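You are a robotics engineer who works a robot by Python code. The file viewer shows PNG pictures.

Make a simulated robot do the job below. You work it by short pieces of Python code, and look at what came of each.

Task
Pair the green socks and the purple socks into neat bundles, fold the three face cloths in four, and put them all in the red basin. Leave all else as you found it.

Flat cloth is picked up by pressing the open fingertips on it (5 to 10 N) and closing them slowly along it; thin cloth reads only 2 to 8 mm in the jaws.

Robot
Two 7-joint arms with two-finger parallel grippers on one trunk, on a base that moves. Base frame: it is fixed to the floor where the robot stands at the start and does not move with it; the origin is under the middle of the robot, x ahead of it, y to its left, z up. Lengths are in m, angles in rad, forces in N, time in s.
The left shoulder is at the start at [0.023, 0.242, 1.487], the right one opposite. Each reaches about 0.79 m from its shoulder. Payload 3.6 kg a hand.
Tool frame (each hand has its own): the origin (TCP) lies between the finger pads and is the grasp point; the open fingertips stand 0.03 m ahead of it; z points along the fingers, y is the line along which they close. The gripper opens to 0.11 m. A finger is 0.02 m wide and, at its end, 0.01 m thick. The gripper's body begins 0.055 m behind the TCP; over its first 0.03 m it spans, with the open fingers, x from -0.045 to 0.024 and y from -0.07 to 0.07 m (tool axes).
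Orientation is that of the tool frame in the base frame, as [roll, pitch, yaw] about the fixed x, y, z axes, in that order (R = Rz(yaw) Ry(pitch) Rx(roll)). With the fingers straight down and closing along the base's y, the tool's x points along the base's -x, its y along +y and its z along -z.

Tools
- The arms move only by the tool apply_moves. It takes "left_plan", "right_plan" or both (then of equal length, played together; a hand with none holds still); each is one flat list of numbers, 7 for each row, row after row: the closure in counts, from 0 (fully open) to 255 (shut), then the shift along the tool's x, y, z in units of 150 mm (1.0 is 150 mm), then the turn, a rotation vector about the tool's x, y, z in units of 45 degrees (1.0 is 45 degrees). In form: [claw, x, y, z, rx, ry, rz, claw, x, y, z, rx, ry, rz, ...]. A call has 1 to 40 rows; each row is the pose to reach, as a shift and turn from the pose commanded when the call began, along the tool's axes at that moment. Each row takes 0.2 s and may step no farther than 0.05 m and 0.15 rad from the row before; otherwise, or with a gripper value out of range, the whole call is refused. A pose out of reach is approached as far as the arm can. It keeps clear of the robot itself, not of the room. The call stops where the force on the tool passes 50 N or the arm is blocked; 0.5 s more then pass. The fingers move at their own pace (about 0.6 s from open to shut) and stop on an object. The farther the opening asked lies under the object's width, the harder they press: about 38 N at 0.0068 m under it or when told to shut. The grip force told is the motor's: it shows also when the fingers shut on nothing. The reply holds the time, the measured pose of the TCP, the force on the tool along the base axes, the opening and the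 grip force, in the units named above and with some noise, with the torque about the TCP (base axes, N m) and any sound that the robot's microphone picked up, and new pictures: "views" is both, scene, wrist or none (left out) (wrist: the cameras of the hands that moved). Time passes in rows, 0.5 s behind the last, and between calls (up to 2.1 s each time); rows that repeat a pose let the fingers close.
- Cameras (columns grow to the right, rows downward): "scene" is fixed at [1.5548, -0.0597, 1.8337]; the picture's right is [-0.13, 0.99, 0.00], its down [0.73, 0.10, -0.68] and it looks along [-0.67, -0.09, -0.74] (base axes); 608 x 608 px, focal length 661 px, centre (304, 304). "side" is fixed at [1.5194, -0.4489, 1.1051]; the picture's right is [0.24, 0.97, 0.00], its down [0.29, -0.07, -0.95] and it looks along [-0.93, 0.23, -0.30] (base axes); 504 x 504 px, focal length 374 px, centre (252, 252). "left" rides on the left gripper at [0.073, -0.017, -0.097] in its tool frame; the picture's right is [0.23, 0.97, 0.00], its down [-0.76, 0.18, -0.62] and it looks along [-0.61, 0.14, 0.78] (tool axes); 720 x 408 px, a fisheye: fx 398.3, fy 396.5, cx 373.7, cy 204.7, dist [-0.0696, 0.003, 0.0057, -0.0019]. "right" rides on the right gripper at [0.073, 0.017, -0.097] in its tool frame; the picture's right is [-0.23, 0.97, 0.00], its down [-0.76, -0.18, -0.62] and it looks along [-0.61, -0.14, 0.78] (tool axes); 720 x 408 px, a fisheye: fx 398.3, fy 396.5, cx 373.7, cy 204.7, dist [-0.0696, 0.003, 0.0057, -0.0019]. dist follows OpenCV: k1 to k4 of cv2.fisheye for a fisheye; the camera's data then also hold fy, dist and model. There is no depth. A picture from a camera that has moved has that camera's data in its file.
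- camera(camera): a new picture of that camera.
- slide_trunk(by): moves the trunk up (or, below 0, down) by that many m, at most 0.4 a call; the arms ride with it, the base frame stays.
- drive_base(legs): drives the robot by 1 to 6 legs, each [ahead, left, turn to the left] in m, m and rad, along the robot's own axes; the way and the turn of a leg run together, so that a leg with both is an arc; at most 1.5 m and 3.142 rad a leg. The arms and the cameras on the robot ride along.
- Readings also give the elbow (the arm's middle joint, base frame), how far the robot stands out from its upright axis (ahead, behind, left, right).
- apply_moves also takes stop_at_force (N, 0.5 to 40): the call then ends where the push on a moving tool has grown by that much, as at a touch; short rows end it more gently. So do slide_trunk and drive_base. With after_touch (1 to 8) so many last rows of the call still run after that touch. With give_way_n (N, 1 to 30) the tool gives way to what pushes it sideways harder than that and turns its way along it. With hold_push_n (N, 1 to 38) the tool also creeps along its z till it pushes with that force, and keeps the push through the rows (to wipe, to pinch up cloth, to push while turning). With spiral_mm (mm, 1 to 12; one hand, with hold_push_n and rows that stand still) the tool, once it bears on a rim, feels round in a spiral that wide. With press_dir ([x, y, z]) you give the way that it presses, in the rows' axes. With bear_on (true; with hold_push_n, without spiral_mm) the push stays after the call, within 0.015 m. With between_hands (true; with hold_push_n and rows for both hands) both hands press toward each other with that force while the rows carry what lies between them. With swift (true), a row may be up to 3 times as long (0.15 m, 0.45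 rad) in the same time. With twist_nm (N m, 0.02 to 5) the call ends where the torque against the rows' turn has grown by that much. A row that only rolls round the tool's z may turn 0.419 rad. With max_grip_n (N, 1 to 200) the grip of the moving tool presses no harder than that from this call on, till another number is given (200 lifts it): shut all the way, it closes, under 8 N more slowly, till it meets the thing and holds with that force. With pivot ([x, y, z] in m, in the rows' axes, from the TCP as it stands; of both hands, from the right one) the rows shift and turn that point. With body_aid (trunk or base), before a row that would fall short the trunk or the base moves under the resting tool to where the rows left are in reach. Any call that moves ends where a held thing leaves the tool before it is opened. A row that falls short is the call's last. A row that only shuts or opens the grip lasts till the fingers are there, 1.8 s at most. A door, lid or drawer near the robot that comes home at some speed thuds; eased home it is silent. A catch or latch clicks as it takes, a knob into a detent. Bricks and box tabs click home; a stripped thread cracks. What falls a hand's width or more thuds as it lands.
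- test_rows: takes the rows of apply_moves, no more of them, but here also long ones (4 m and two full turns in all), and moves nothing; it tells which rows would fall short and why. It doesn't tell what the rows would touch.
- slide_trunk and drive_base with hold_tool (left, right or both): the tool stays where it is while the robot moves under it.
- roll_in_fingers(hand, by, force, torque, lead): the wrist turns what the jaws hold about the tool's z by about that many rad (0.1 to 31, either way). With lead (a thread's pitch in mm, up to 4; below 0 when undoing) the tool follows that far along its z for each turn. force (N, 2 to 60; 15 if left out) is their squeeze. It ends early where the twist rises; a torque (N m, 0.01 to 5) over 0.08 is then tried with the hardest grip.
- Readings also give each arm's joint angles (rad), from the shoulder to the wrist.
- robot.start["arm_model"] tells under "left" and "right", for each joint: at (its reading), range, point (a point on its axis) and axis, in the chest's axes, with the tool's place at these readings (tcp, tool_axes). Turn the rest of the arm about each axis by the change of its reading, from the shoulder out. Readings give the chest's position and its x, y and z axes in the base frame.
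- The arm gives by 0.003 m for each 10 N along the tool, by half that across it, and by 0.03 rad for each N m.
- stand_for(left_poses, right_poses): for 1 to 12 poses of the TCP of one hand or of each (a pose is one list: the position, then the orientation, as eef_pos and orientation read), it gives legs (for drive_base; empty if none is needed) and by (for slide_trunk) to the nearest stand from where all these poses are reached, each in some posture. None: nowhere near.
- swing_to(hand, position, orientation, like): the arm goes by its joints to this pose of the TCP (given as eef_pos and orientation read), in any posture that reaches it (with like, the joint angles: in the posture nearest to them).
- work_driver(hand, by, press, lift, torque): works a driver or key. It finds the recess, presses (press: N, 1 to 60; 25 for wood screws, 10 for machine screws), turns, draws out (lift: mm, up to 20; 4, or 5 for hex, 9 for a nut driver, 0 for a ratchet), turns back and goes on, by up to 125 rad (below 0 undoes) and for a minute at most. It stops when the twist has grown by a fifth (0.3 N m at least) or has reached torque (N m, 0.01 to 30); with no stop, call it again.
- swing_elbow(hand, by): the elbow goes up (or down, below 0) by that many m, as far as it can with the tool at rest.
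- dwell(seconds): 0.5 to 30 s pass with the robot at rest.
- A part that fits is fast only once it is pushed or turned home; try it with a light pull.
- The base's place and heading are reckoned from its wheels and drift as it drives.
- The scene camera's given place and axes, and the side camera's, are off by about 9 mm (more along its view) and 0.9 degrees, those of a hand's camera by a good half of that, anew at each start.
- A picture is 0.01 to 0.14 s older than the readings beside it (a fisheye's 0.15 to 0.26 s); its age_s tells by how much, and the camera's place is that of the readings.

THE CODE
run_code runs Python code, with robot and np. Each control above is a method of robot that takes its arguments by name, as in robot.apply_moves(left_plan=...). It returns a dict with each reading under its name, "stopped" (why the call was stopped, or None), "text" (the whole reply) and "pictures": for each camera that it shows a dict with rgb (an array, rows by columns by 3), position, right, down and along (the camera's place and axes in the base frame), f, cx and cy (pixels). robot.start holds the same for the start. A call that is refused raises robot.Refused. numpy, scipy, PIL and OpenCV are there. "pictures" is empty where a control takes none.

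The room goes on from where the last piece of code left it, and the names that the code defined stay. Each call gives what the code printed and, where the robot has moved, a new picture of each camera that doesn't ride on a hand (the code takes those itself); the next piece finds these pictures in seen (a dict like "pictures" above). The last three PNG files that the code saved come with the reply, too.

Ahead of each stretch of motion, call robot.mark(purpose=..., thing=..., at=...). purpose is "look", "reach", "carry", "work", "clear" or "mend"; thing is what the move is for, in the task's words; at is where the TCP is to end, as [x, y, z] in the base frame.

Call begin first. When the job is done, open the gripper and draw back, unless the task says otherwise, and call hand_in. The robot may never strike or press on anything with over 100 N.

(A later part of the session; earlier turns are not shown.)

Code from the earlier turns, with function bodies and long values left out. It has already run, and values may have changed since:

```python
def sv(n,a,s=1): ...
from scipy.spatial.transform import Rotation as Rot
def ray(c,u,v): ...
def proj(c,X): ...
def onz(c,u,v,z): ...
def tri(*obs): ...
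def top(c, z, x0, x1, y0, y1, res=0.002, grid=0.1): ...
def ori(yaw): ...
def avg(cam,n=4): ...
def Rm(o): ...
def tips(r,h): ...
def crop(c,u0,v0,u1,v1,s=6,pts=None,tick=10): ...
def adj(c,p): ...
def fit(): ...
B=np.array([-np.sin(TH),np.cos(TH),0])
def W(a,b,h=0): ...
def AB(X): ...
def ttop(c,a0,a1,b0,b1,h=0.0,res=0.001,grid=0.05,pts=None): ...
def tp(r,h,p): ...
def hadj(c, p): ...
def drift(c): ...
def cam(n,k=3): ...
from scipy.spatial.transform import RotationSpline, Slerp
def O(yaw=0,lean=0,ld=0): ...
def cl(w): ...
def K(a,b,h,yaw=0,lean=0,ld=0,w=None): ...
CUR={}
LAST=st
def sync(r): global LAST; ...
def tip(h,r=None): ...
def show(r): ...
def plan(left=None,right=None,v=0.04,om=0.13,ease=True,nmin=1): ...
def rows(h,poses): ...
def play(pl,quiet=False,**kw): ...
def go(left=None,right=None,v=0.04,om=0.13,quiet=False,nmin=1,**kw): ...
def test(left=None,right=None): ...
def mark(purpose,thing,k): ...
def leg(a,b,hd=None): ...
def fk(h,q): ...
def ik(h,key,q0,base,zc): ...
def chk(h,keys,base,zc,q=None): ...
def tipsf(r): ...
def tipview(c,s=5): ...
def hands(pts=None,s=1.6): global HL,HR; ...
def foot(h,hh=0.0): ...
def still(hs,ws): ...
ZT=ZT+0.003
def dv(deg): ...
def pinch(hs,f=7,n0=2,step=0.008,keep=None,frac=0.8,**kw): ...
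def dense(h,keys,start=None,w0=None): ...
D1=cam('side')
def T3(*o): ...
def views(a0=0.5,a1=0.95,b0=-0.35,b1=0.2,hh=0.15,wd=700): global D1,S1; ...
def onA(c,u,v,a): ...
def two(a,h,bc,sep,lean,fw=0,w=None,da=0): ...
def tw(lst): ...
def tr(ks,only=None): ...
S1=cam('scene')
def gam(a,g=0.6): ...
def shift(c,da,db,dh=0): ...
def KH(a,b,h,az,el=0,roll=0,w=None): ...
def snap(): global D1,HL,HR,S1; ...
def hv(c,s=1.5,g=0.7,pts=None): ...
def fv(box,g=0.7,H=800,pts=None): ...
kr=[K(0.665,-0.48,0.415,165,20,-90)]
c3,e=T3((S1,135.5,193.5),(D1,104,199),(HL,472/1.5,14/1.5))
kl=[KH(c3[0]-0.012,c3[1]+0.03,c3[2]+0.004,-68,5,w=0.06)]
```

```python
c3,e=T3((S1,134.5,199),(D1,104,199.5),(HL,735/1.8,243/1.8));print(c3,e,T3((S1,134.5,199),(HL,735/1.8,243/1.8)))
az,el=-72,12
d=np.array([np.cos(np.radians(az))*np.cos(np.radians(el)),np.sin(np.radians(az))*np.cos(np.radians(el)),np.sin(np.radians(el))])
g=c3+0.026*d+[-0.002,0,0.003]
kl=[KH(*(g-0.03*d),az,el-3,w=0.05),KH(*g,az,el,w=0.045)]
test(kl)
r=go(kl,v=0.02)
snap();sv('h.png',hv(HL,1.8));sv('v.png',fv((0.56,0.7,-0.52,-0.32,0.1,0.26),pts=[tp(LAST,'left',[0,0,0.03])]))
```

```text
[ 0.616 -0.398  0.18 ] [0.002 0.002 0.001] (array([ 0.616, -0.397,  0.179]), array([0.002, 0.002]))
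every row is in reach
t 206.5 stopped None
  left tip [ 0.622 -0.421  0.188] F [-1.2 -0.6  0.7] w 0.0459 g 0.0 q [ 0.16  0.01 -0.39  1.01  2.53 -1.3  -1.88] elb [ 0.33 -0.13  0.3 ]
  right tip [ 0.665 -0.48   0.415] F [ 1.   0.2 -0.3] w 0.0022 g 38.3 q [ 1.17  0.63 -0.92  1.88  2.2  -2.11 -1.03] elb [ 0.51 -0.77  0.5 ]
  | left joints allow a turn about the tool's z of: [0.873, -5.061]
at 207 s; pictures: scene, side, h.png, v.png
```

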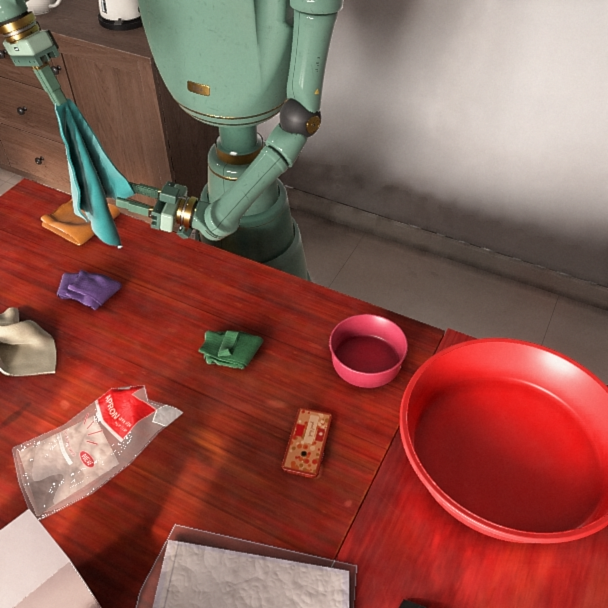

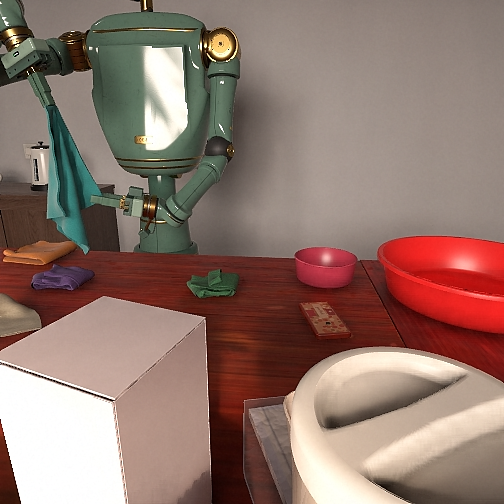

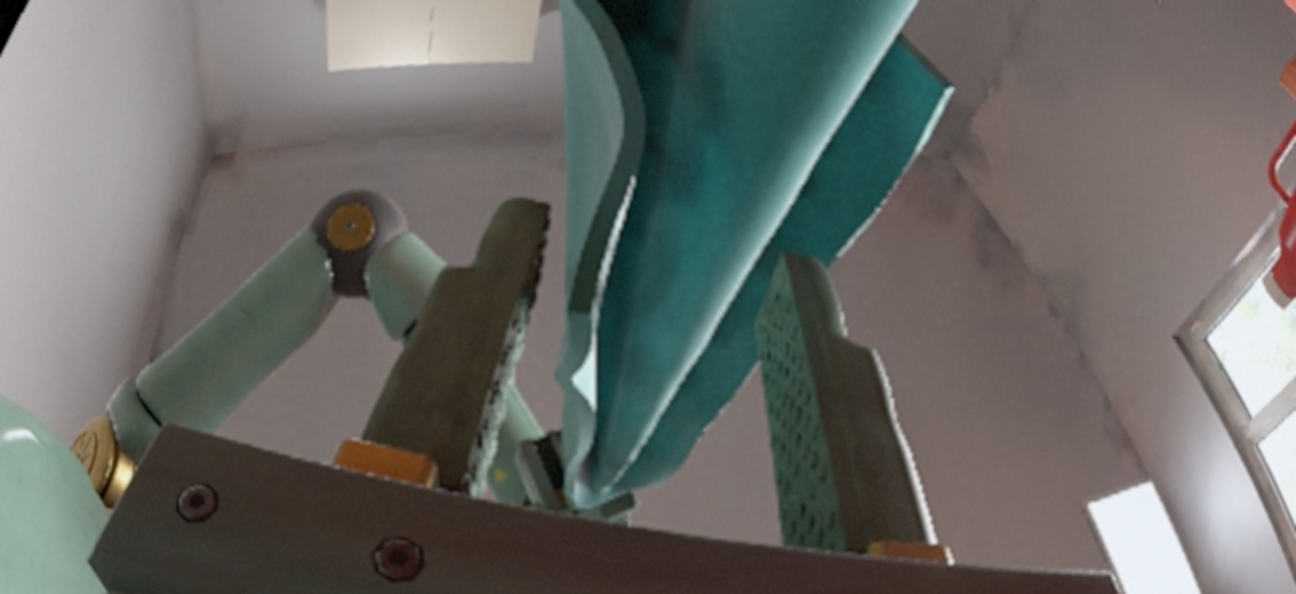

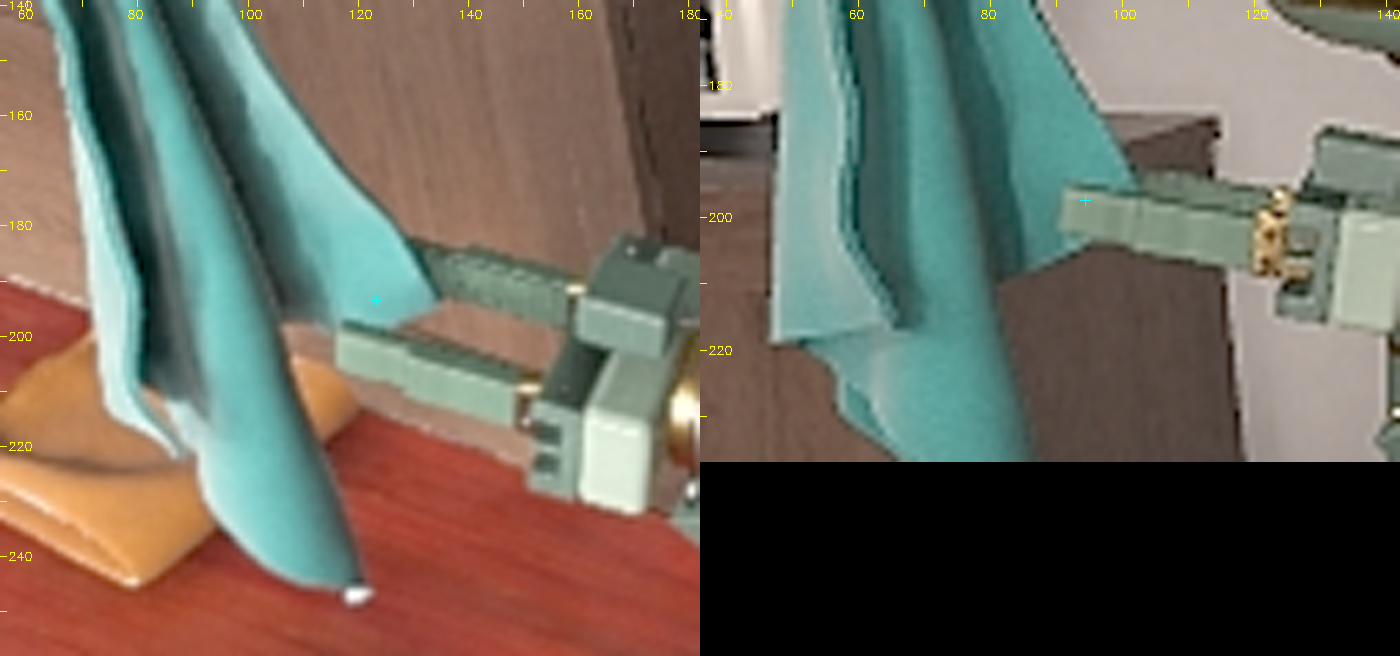

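```python
k=KH(*(g+0.004*d),az,el,w=0.0)
r=play({'left':[(k[0],k[1],0.025),(k[0],k[1],0.0),(k[0],k[1],0.0)]},max_grip_n=30)
if r['left_width']<0.0015 and r['left_gripper_force']>10: raise SystemExit('empty')
bc=-0.385
pl_,pr_=tip('left'),tip('right')
def spread(pl_,pr_,mid1,sep1,n=4,slack=0.015):
    m0=(pl_+pr_)/2;v0=pl_-pr_;l0=np.linalg.norm(v0);v0=v0/l0;v1=np.array([0,1.,0]);om=np.arccos(v0@v1);o=[]
    for t in np.linspace(0,1,n+1)[1:]:
        v=(np.sin((1-t)*om)*v0+np.sin(t*om)*v1)/np.sin(om);l=l0+(sep1-l0)*t-slack*np.sin(np.pi*t);m=m0+(np.array(mid1)-m0)*t
        o.append((t,m+v*l/2,m-v*l/2))
    return o
def keys2(sp,R1l,R1r):
    kl=[];kr=[]
    for t,a,b in sp:
        for h,p,R1,kk in(('left',a,R1l,kl),('right',b,R1r,kr)):
            R=Slerp([0,1],Rot.concatenate([CUR[h][1],R1]))(t);kk.append((W(*p)-R.apply([0,0,0.03]),R,None))
    return kl,kr
kl,kr=keys2(spread(pl_,pr_,(0.54,bc,0.31),0.232),O(-90,36,90),O(90,42,-90))
test(kl,kr)
mark('work','teal face cloth',kl[-1])
r=go(kl,kr,v=0.025,om=0.11)
```

```text
t 208.3 stopped None
  left tip [ 0.622 -0.426  0.19 ] F [-1.1 -0.7  0.7] w 0.003 g 28.9 q [ 0.15  0.   -0.39  1.02  2.52 -1.28 -1.88] elb [ 0.32 -0.14  0.3 ]
  right tip [ 0.665 -0.48   0.415] F [ 0.9  0.1 -0.2] w 0.0022 g 38.1 q [ 1.17  0.63 -0.92  1.88  2.2  -2.11 -1.03] elb [ 0.51 -0.77  0.5 ]
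  | left joints allow a turn about the tool's z of: [0.698, -5.061]
every row is in reach
t 211.9 stopped None
  left tip [ 0.541 -0.269  0.31 ] F [-0.7  0.  -0.3] w 0.003 g 28.3 q [ 0.61  0.89 -0.86  2.3   1.74 -1.48 -0.04] elb [0.39 0.1  0.43]
  right tip [ 0.539 -0.501  0.31 ] F [1.7 0.1 0.1] w 0.0022 g 37.4 q [ 0.48  1.07 -0.77  2.28  1.84 -1.26 -0.33] elb [ 0.36 -0.87  0.46]
  | left joints allow a turn about the tool's z of: [2.967, -2.967]
  | right joints allow a turn about the tool's z of: [3.316, -2.793]
at 212 s; pictures: scene, side
```

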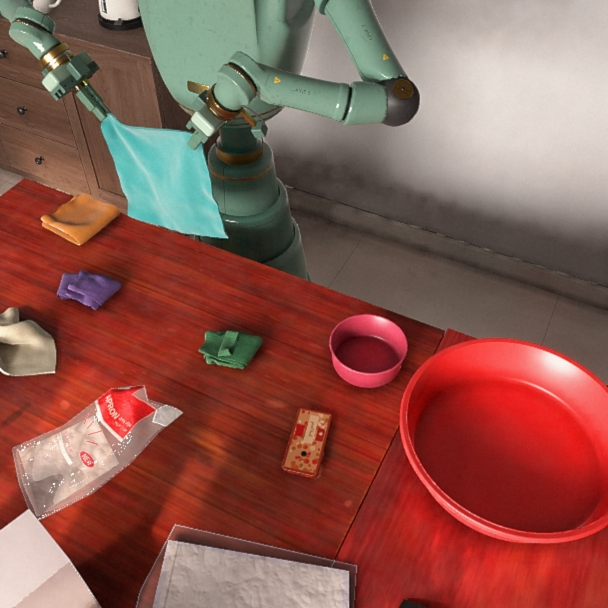

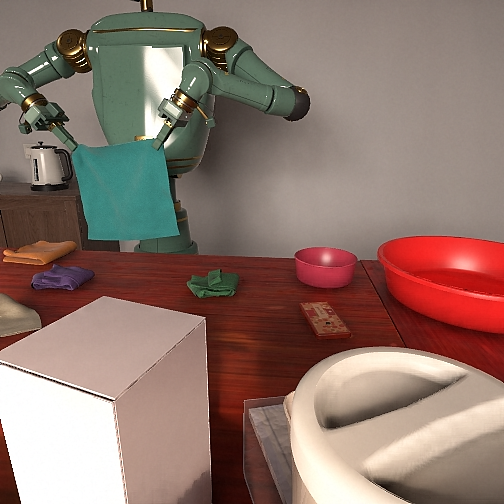

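```python
snap();sv('v.png',fv((0.5,0.6,-0.56,-0.2,0.0,0.38)))
```

```text
at 215 s; pictures: v.png
```

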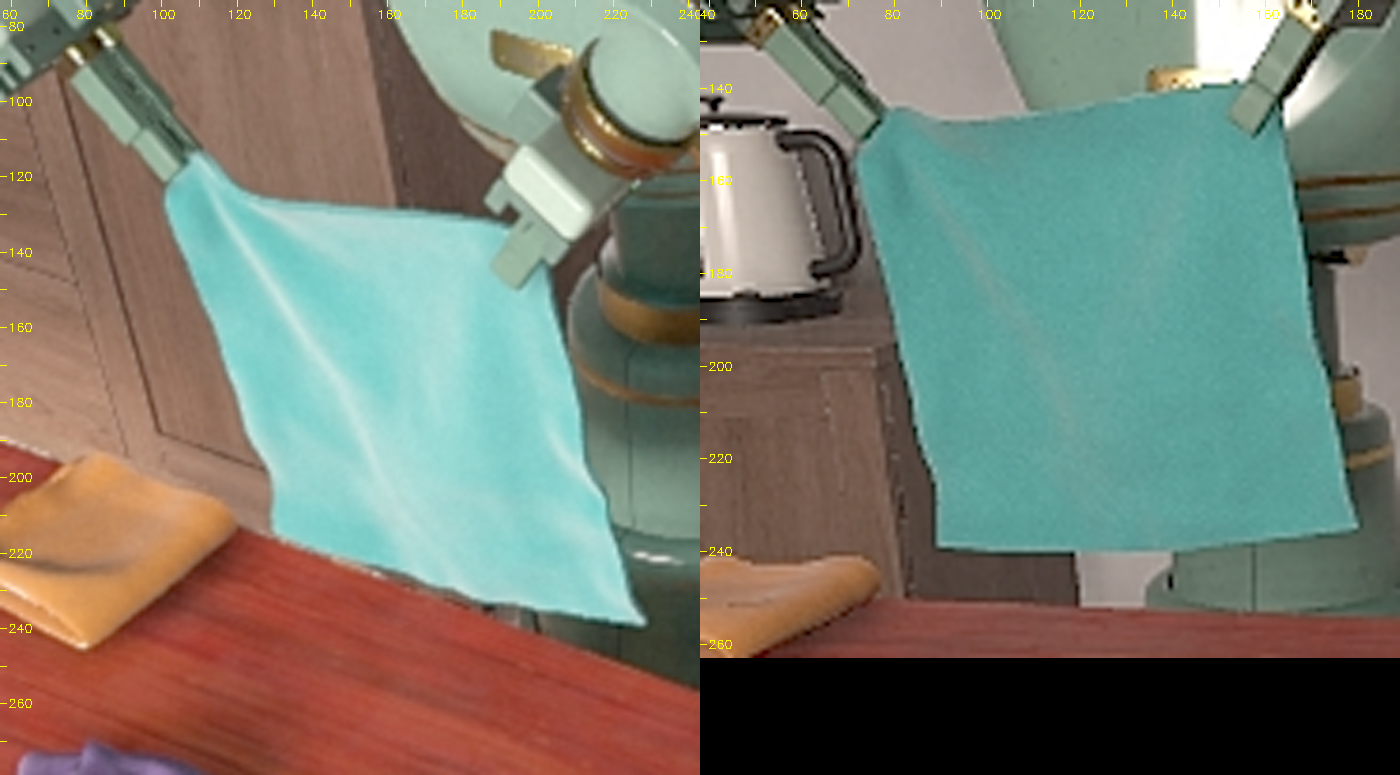

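```python
print(T3((S1,129.5,215),(D1,89.5,239)),T3((S1,228.5,239.5),(D1,179.5,235)))
print(onA(D1,156,148,0.55),onA(D1,163,138,0.54),onA(D1,77,147,0.55))
def two(a,h,bc,sep,lean,fw=0,w=None,da=0,dh=0,dl=0):
    o=[]
    for s in(1,-1):
        R=Rot.from_rotvec(B*np.radians(fw))*O(-90*s,lean+s*dl,90*s)
        o.append((W(a+s*da,bc+s*sep/2,h+s*dh)-R.apply([0,0,0.03]),R,w))
    return o
ks=[two(0.538,0.29,bc,0.238,38,dh=-0.008,dl=-4),two(0.538,0.258,bc,0.238,38,dh=-0.008,dl=-4),two(0.562,0.24,bc,0.238,38,dh=-0.008,dl=-4),two(0.627,0.188,bc,0.238,37,dh=-0.008,dl=-4),two(0.712,0.12,bc,0.238,35,dh=-0.008,dl=-4)]
tr(ks+[two(0.56,0.02,bc,0.24,30,-30)])
mark('carry','teal face cloth',ks[-1][0])
r=go(*tw(ks),v=0.025)
snap();sv('v.png',fv((0.5,0.75,-0.56,-0.2,0.0,0.15)));sv('h.png',np.vstack([hv(HL,1.2),hv(HR,1.2)]))
S1=cam('scene');sv('t.png',gam(ttop(S1,0.48,0.8,-0.6,-0.16,0.002,0.0005,0.02),0.7))
```

```text
(array([ 0.551, -0.49 ,  0.049]), array([0., 0.])) (array([ 0.532, -0.219,  0.064]), array([0.001, 0.001]))
[ 0.55   -0.2665  0.3144] [ 0.54   -0.2483  0.3405] [ 0.55   -0.4915  0.315 ]
18 every row is in reach
t 218.6 stopped None
  left tip [ 0.711 -0.266  0.112] F [-0.7 -0.5 -0.1] w 0.003 g 28.9 q [ 0.7   0.37 -0.89  1.11  1.63 -1.36 -0.83] elb [ 0.46 -0.03  0.38]
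  right tip [ 0.711 -0.504  0.128] F [1.6 0.4 0.4] w 0.0022 g 37.9 q [ 0.67  0.48 -0.84  1.11  1.86 -1.34 -1.01] elb [ 0.45 -0.73  0.38]
  | left joints allow a turn about the tool's z of: [2.094, -3.84]
  | right joints allow a turn about the tool's z of: [4.538, -1.92]
at 219 s; pictures: scene, side, v.png, h.png, t.png
```

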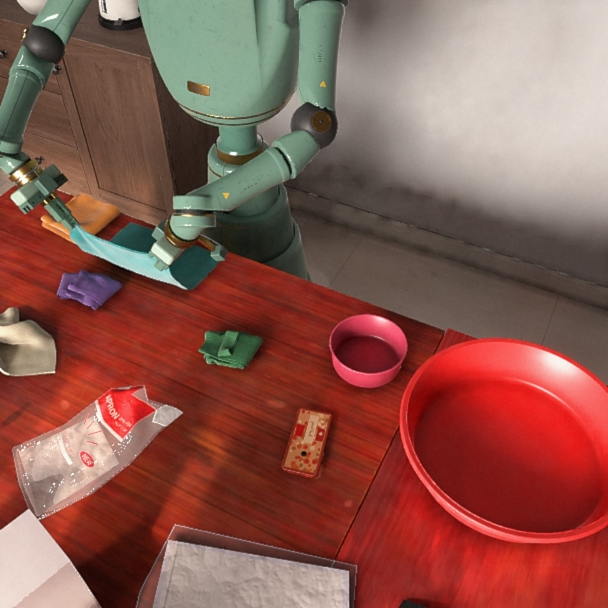

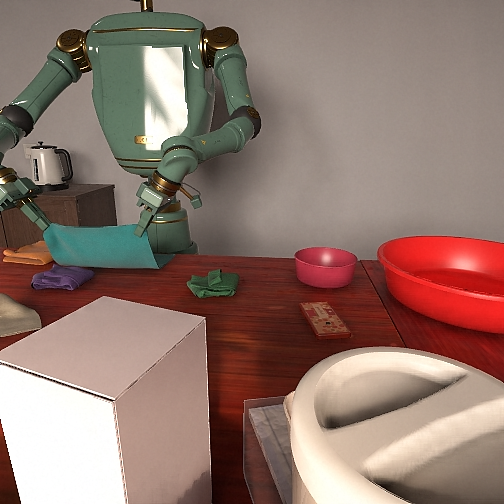

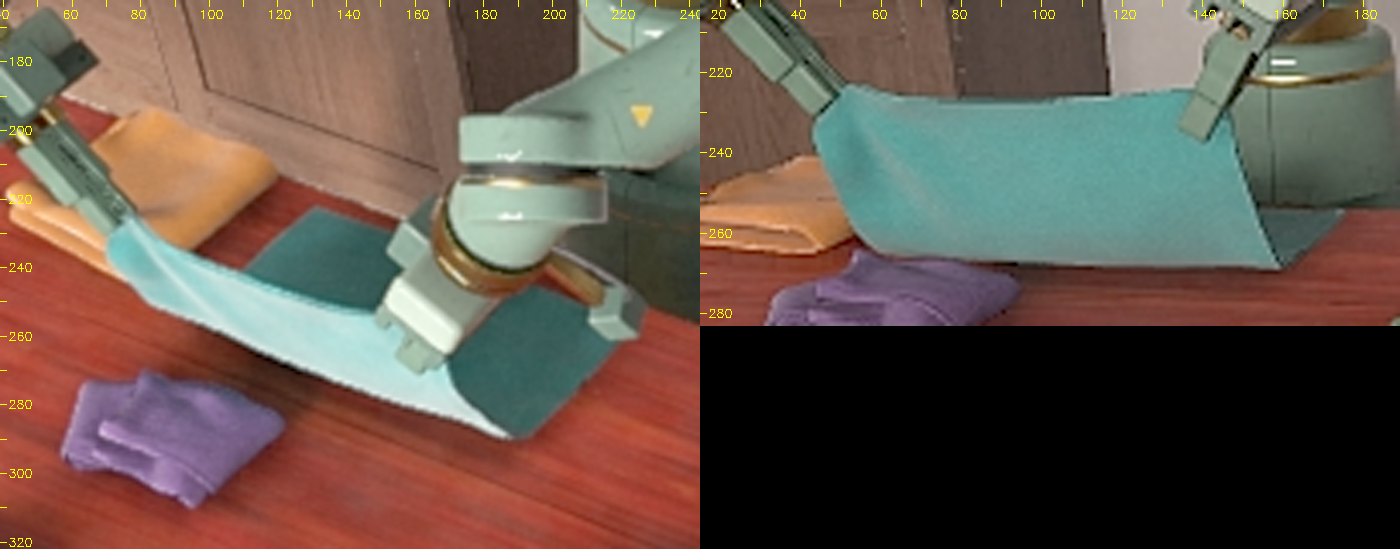

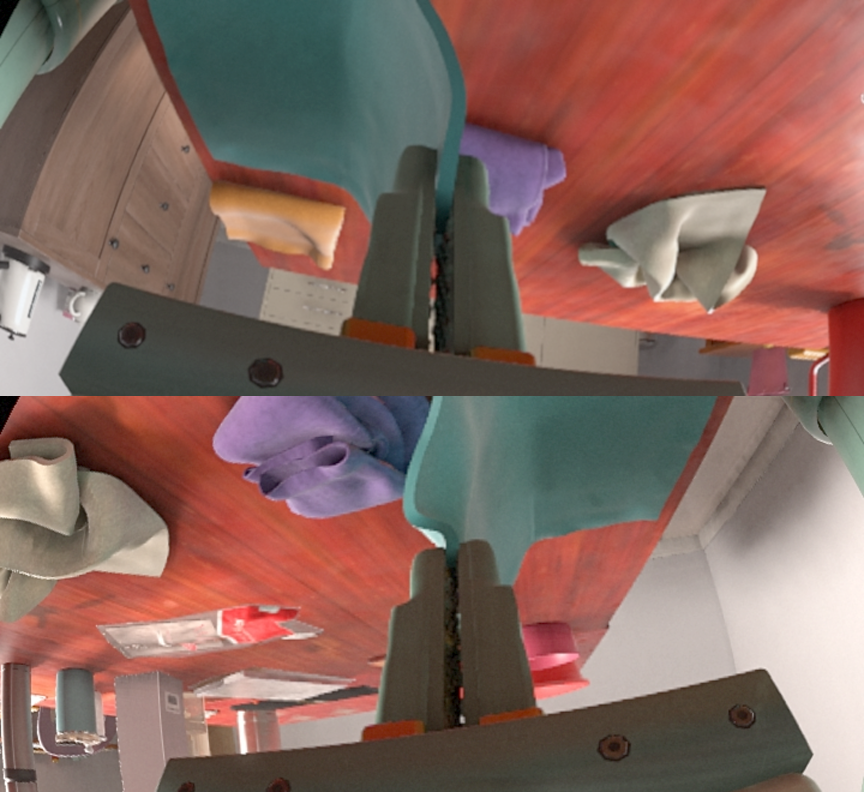

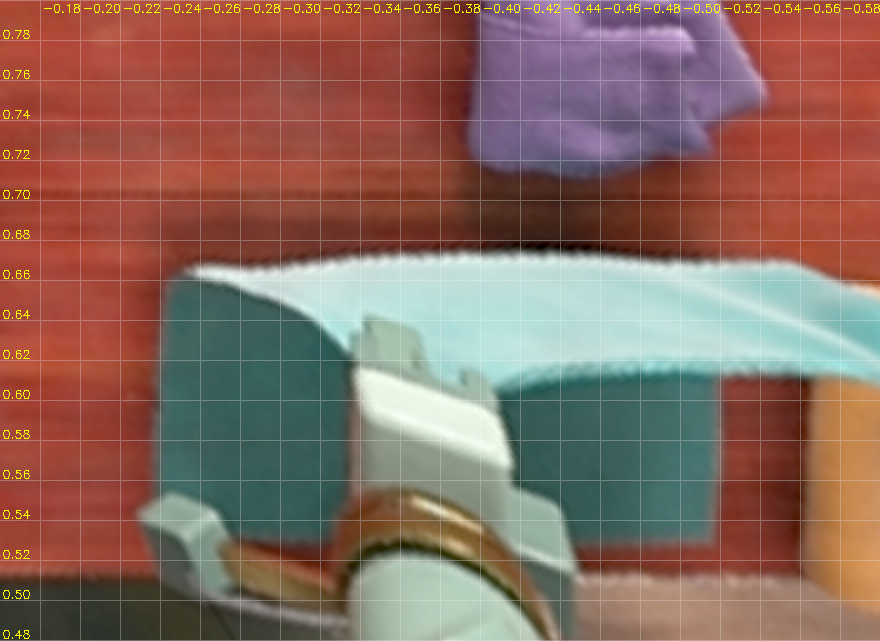

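```python
ks=[two(0.682,0.108,-0.383,0.24,34,-5,da=0.002,dh=-0.006,dl=-4),two(0.632,0.08,-0.379,0.241,32,-14,da=0.004,dh=-0.004,dl=-4),two(0.587,0.047,-0.376,0.242,30,-24,da=0.006,dh=-0.002,dl=-3),two(0.555,0.02,-0.375,0.242,28,-30,da=0.0065,dl=-3)]
mark('work','teal face cloth',ks[-1][0])
r=go(*tw(ks),v=0.025)
snap();sv('h.png',np.vstack([hv(HL,1.2),hv(HR,1.2)]))
S1=cam('scene');sv('t.png',gam(ttop(S1,0.48,0.8,-0.6,-0.16,0.006,0.0005,0.02),0.7))
```

```text
t 222.3 stopped None
  left tip [ 0.562 -0.255  0.02 ] F [-1.2 -1.3 -0.3] w 0.003 g 29.1 q [-0.01  0.52 -0.8   1.61  0.48 -0.62 -0.77] elb [0.27 0.01 0.32]
  right tip [ 0.549 -0.496  0.02 ] F [ 1.2  0.7 -0.1] w 0.0022 g 37.4 q [-0.07  0.58 -0.75  1.6   0.77 -0.48 -1.11] elb [ 0.26 -0.76  0.33]
  | left joints allow a turn about the tool's z of: [4.363, -2.094]
  | right joints allow a turn about the tool's z of: [2.793, -4.538]
at 222 s; pictures: scene, side, h.png, t.png
```

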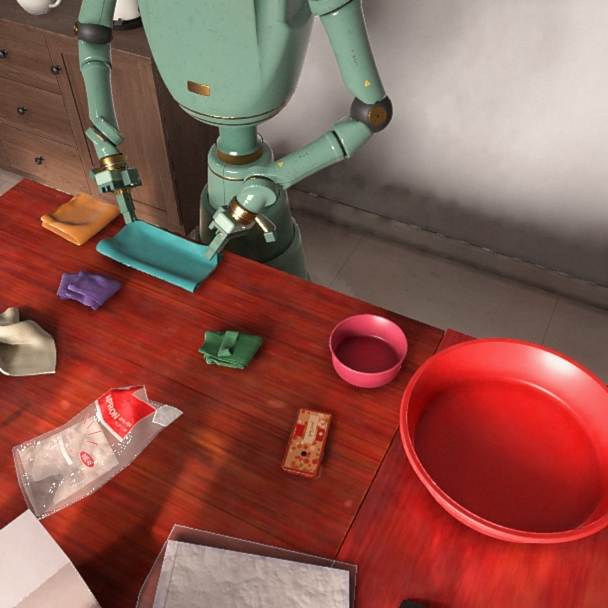

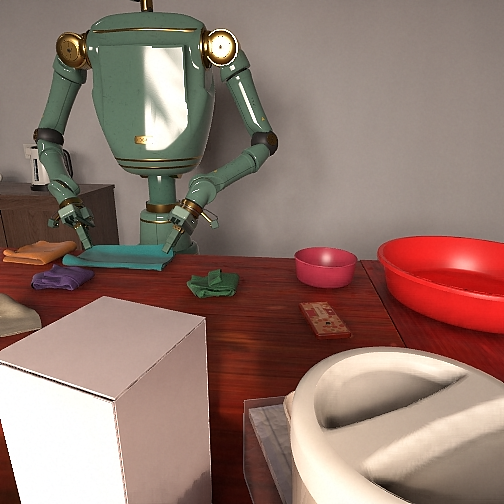

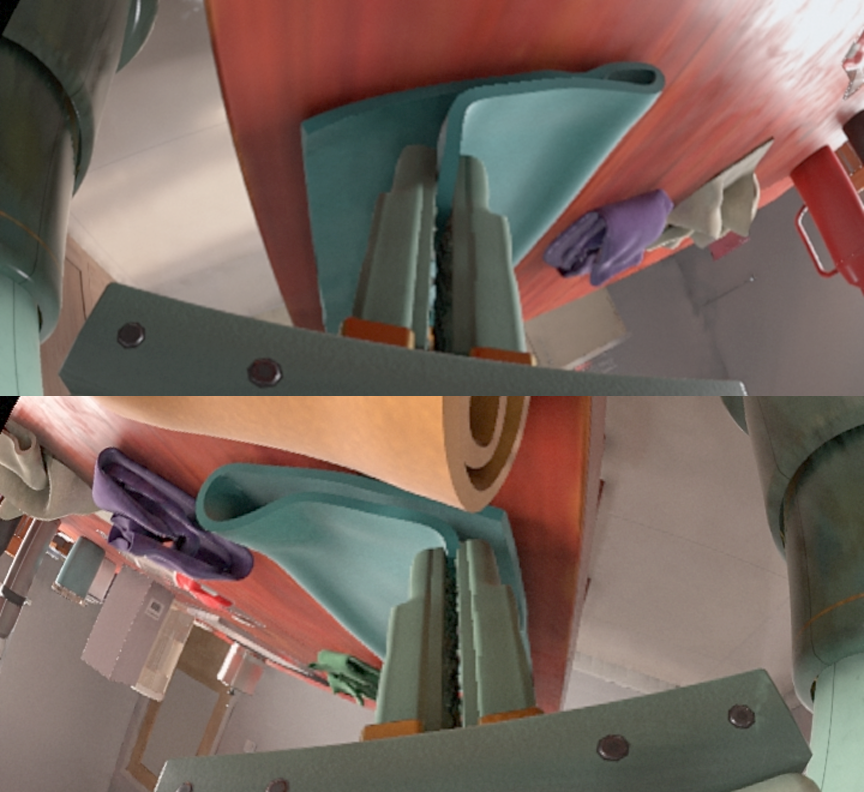

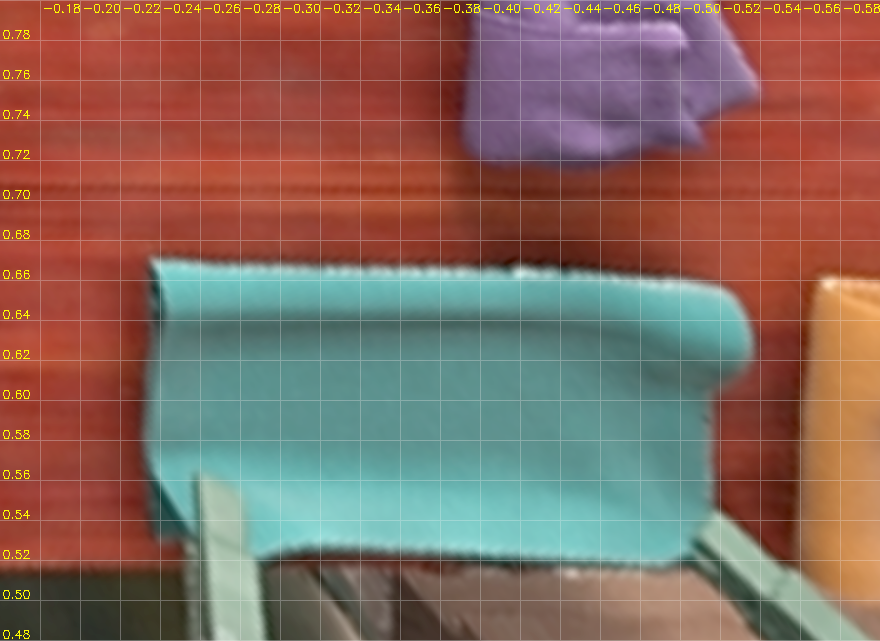

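```python
ks=[two(0.549,0.02,-0.376,0.244,28,-30,da=0.003,dl=-3,w=0.02),two(0.536,0.036,-0.376,0.262,28,-30,da=0.003,dl=-3,w=0.022),two(0.532,0.085,-0.376,0.285,24,-20,w=0.035)]
mark('clear','teal face cloth',ks[-1][0])
r=go(*tw(ks),v=0.025,quiet=True)
kl=[K(0.57,-0.14,0.2,-70,20,100),K(0.64,-0.02,0.27,-40,15,90,w=0.045)]
kr=[K(0.56,-0.43,0.15,50,10,-90),K(0.597,-0.29,0.17,10,4,90),K(0.599,-0.249,0.168,0,8,90,w=0.043)]
test(kl,kr)
mark('reach','teal face cloth',K(0.60,-0.249,0.0))
r=go(kl,kr,quiet=True)
r=robot.slide_trunk(by=-0.12);sync(r);show(r)
S1=cam('scene')
sv('h.png',gam(hands(foot('right',0.003),s=1.5),0.7))
sv('t.png',gam(np.hstack([ttop(c,0.48,0.74,-0.58,-0.18,0.006,0.0006,0.02,[AB(p) for p in foot('right')]) for c in(S1,HR)]),0.7))
```

```text
every row is in reach
t 231.8 stopped None
  left tip [ 0.639 -0.019  0.15 ] F [-0.4 -0.2  0.1] w 0.0451 g 0.1 q [ 0.74  1.22 -0.81  1.87  1.97 -1.64  0.3 ] elb [0.38 0.16 0.39]
  right tip [ 0.599 -0.248  0.049] F [-0.2  0.3  0.3] w 0.0433 g 0.0 q [ 0.91 -0.3  -1.34  1.09  1.4  -2.13  2.02] elb [ 0.5  -0.49  0.28]
at 232 s; pictures: scene, side, h.png, t.png
```

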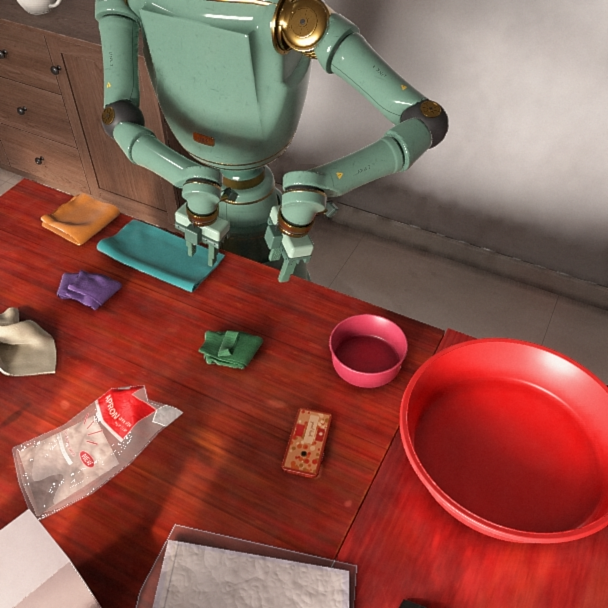

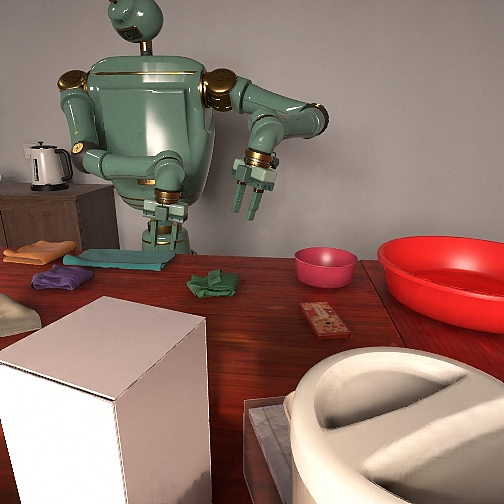

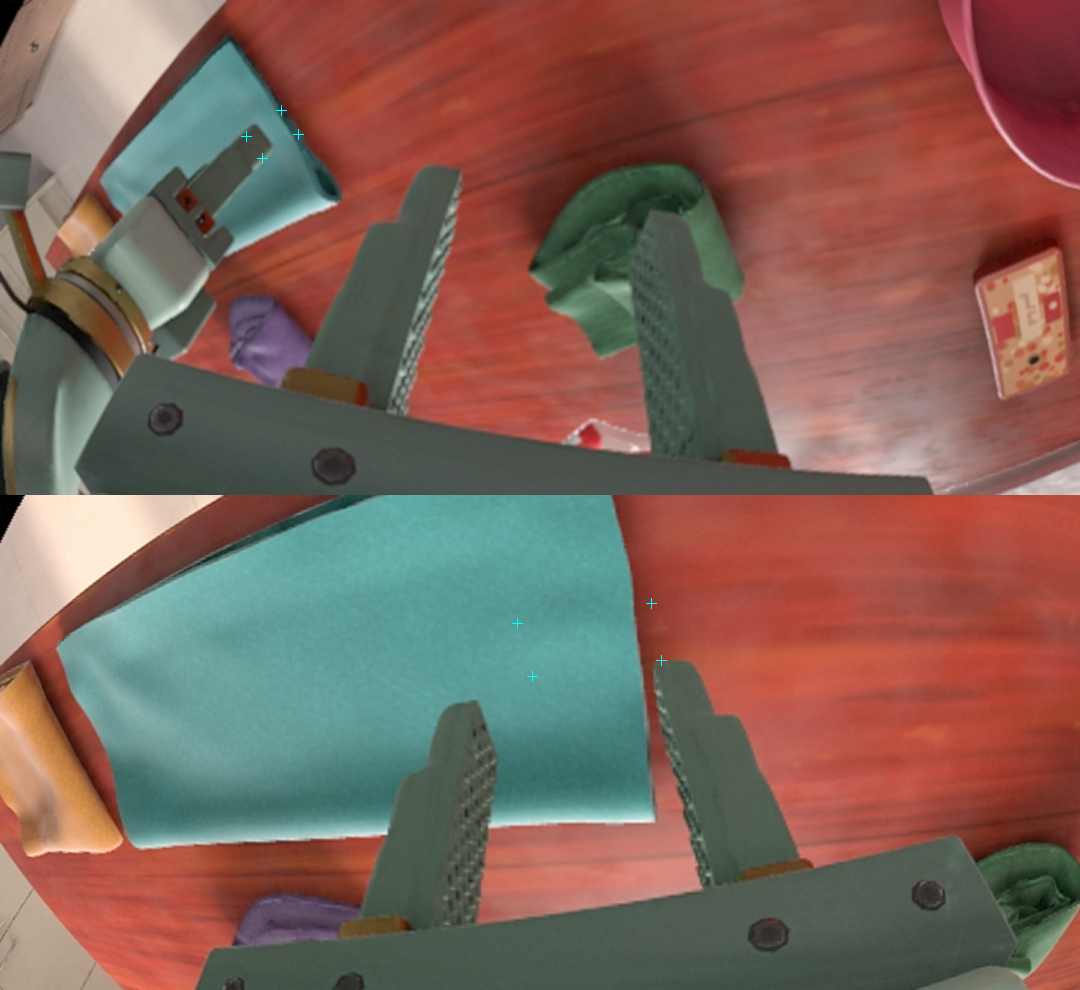

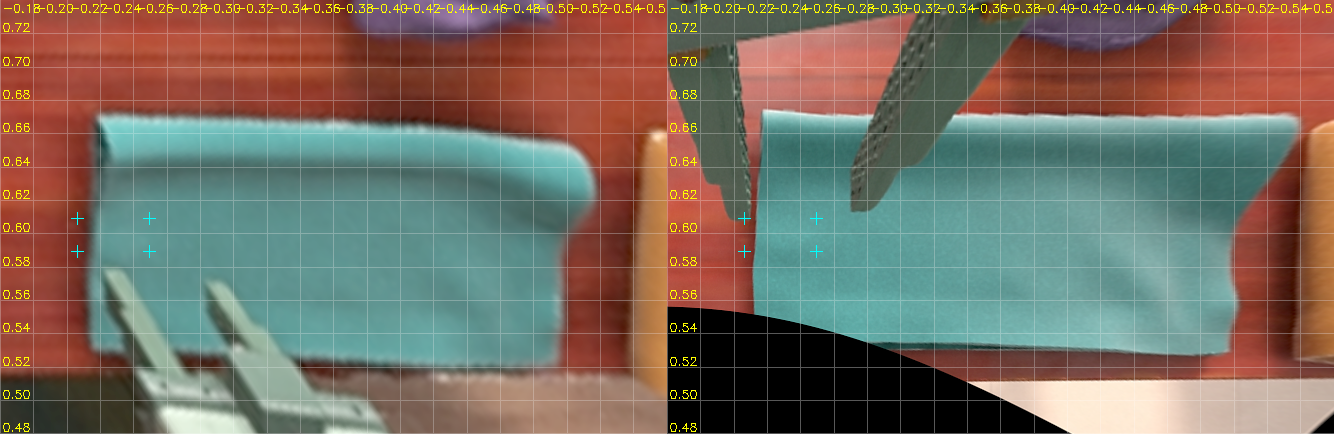

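```python
r=go(right=[K(0.600,-0.248,0.012,-2,8,88,w=0.043)],v=0.025,quiet=True)
r=pinch(['right'],f=8,n0=3,keep={'right':-92},frac=0.6,max_grip_n=30)
h1=gam(hands(s=1.2),0.7)
if r['right_width']>0.005:
    kr=[K(0.599,-0.275,0.05,-2,3,88),K(0.598,-0.32,0.092,-2,6,-92),K(0.596,-0.38,0.10,-2,16,-92)]
    mark('work','teal face cloth',K(0.594,-0.48,0.03))
    r=go(right=kr,v=0.028)
snap();sv('v.png',fv((0.5,0.72,-0.56,-0.2,0.0,0.15)));sv('h.png',np.hstack([h1,np.vstack([hv(HL,1.2),hv(HR,1.2)])]))
```

```text
t 235.0 stopped None
  left tip [ 0.639 -0.019  0.149] F [-0.6 -0.5  0.1] w 0.0451 g 0.1 q [ 0.73  1.22 -0.81  1.87  1.97 -1.64  0.3 ] elb [0.38 0.16 0.39]
  right tip [ 0.601 -0.26   0.008] F [1.2 2.1 8.7] w 0.007 g 28.5 q [ 0.86 -0.28 -1.36  1.02  1.28 -1.98  1.95] elb [ 0.49 -0.5   0.27]
  | right joints allow a turn about the tool's z of: [1.047, -4.887]
t 236.9 stopped None
  left tip [ 0.639 -0.019  0.149] F [-0.4 -0.5  0.1] w 0.0451 g 0.1 q [ 0.73  1.22 -0.81  1.87  1.97 -1.64  0.3 ] elb [0.38 0.16 0.39]
  right tip [ 0.596 -0.382  0.098] F [ 0.7  0.4 -0.3] w 0.0059 g 33.0 q [ 0.74  0.37 -1.07  1.94  1.48 -1.96  1.9 ] elb [ 0.48 -0.7   0.25]
  | right joints allow a turn about the tool's z of: [1.047, -4.887]
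at 237 s; pictures: scene, side, v.png, h.png
```

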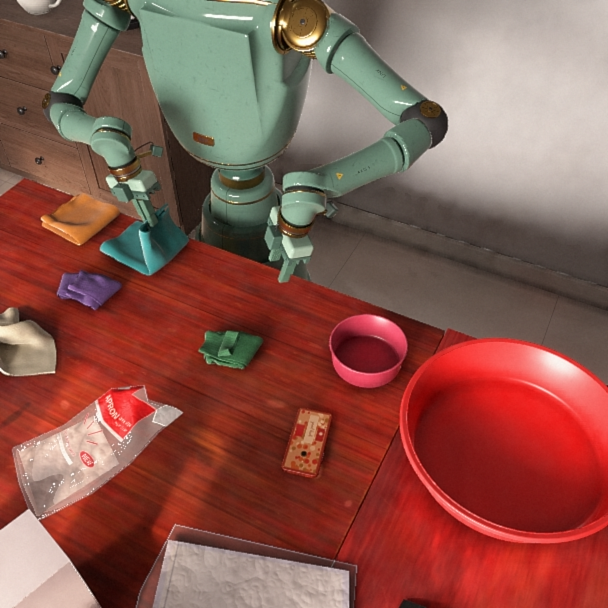

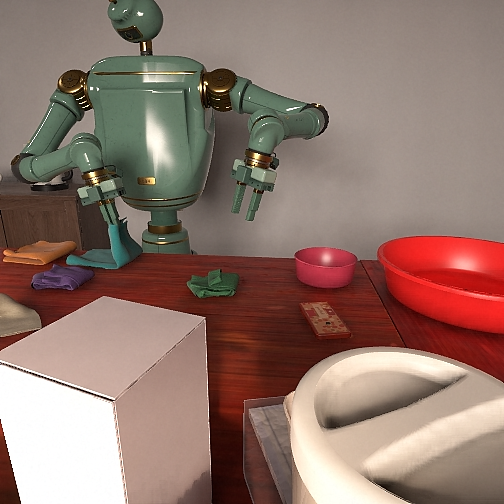

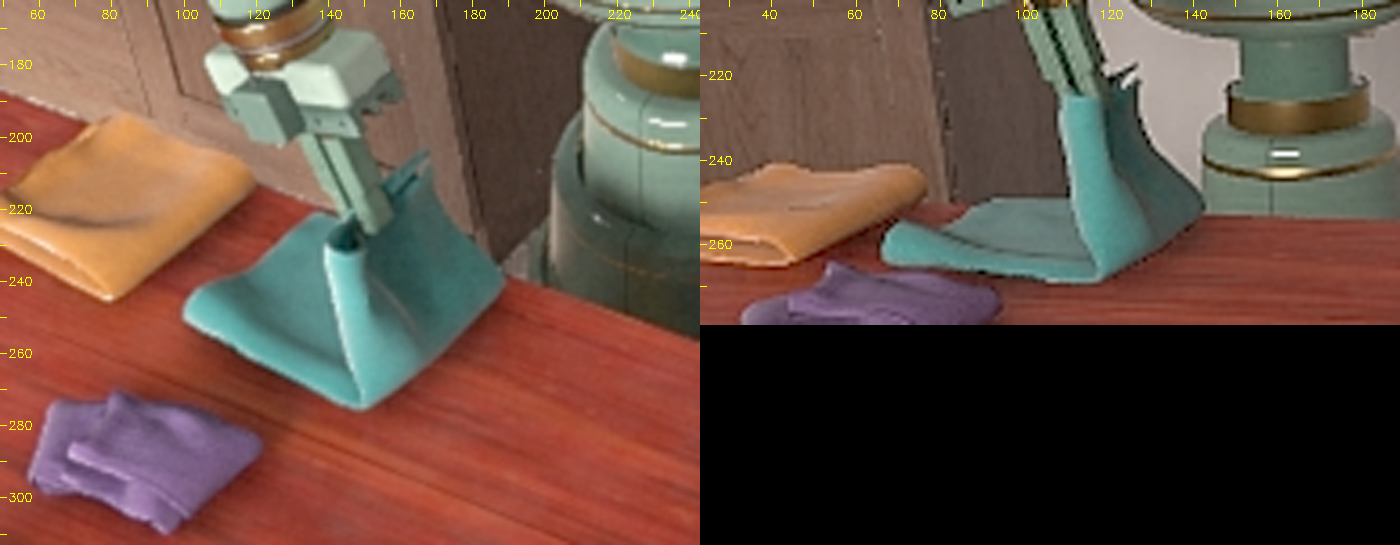

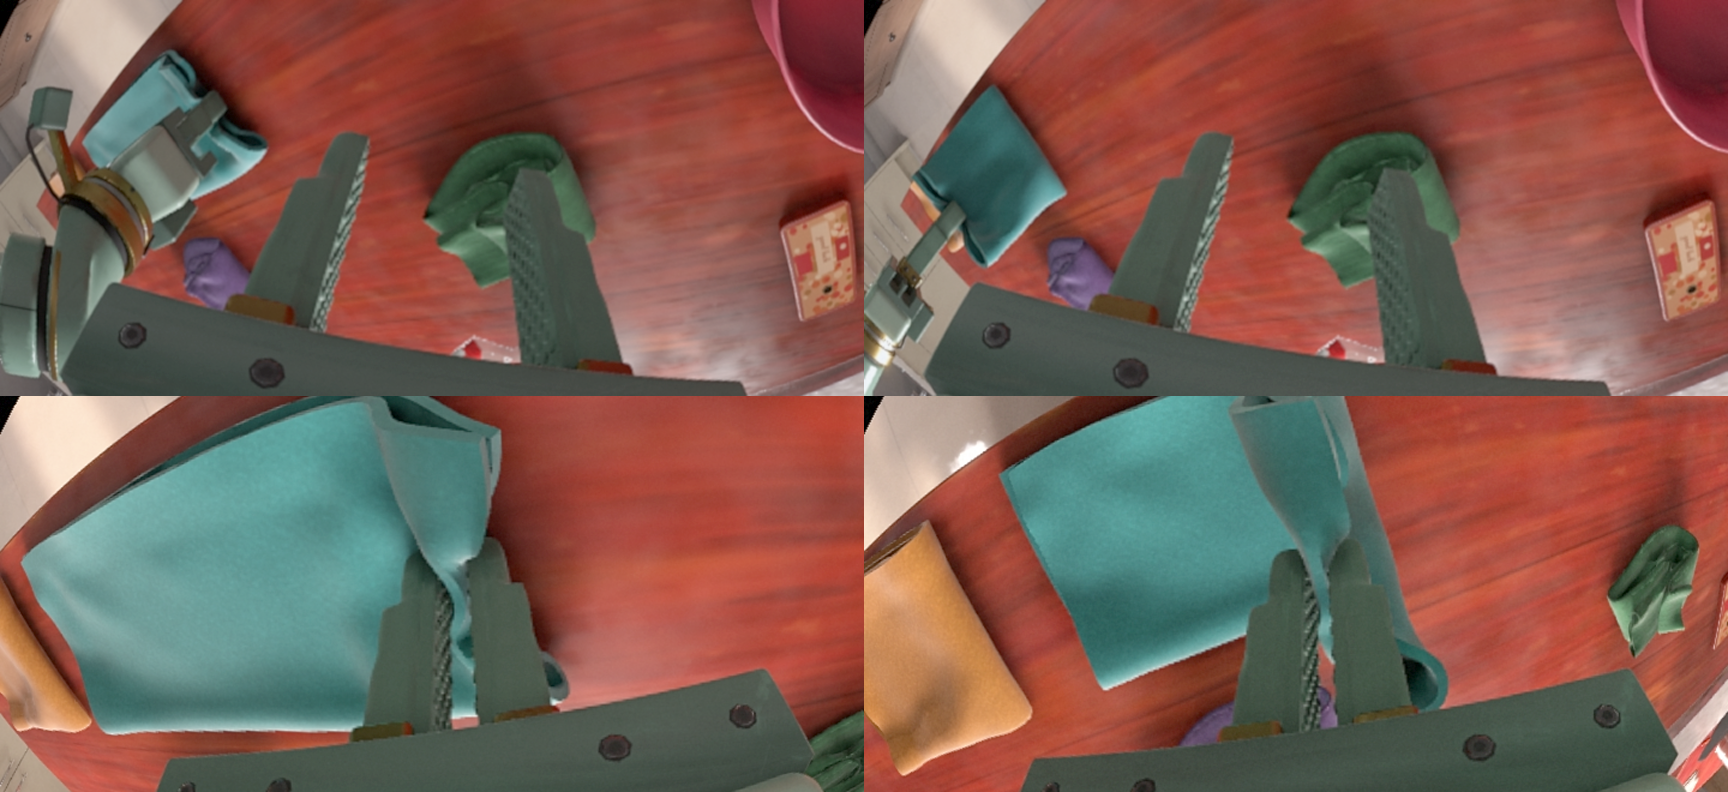

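```python
c1=AB(onz(HR,138/1.2,82/1.2,ZT+0.006));c2=AB(onz(HR,240/1.2,292/1.2,ZT+0.012));print(c1,c2)
m=(c1+c2)/2
kr=[K(0.596,-0.43,0.08,-2,28,-92),K(m[0]+0.003,m[1]+0.052,0.054,-2,38,-92),K(m[0]+0.003,m[1]+0.031,0.033,-2,44,-92)]
r=go(right=kr,v=0.025)
snap();sv('v.png',fv((0.5,0.72,-0.6,-0.3,0.0,0.1)));sv('h.png',np.vstack([hv(HL,1.2),hv(HR,1.2)]))
```

```text
[ 0.5316 -0.5023  0.006 ] [ 0.6647 -0.5077  0.012 ]
t 238.9 stopped None
  left tip [ 0.639 -0.019  0.149] F [-0.5 -0.4  0.1] w 0.0451 g 0.0 q [ 0.74  1.22 -0.81  1.87  1.97 -1.64  0.3 ] elb [0.38 0.16 0.39]
  right tip [ 0.601 -0.473  0.032] F [1.8 0.1 0.3] w 0.0059 g 33.4 q [ 0.28  0.66 -0.66  1.79  1.63 -1.24  0.84] elb [ 0.36 -0.79  0.23]
  | right joints allow a turn about the tool's z of: [2.094, -3.84]
at 239 s; pictures: scene, side, v.png, h.png
```

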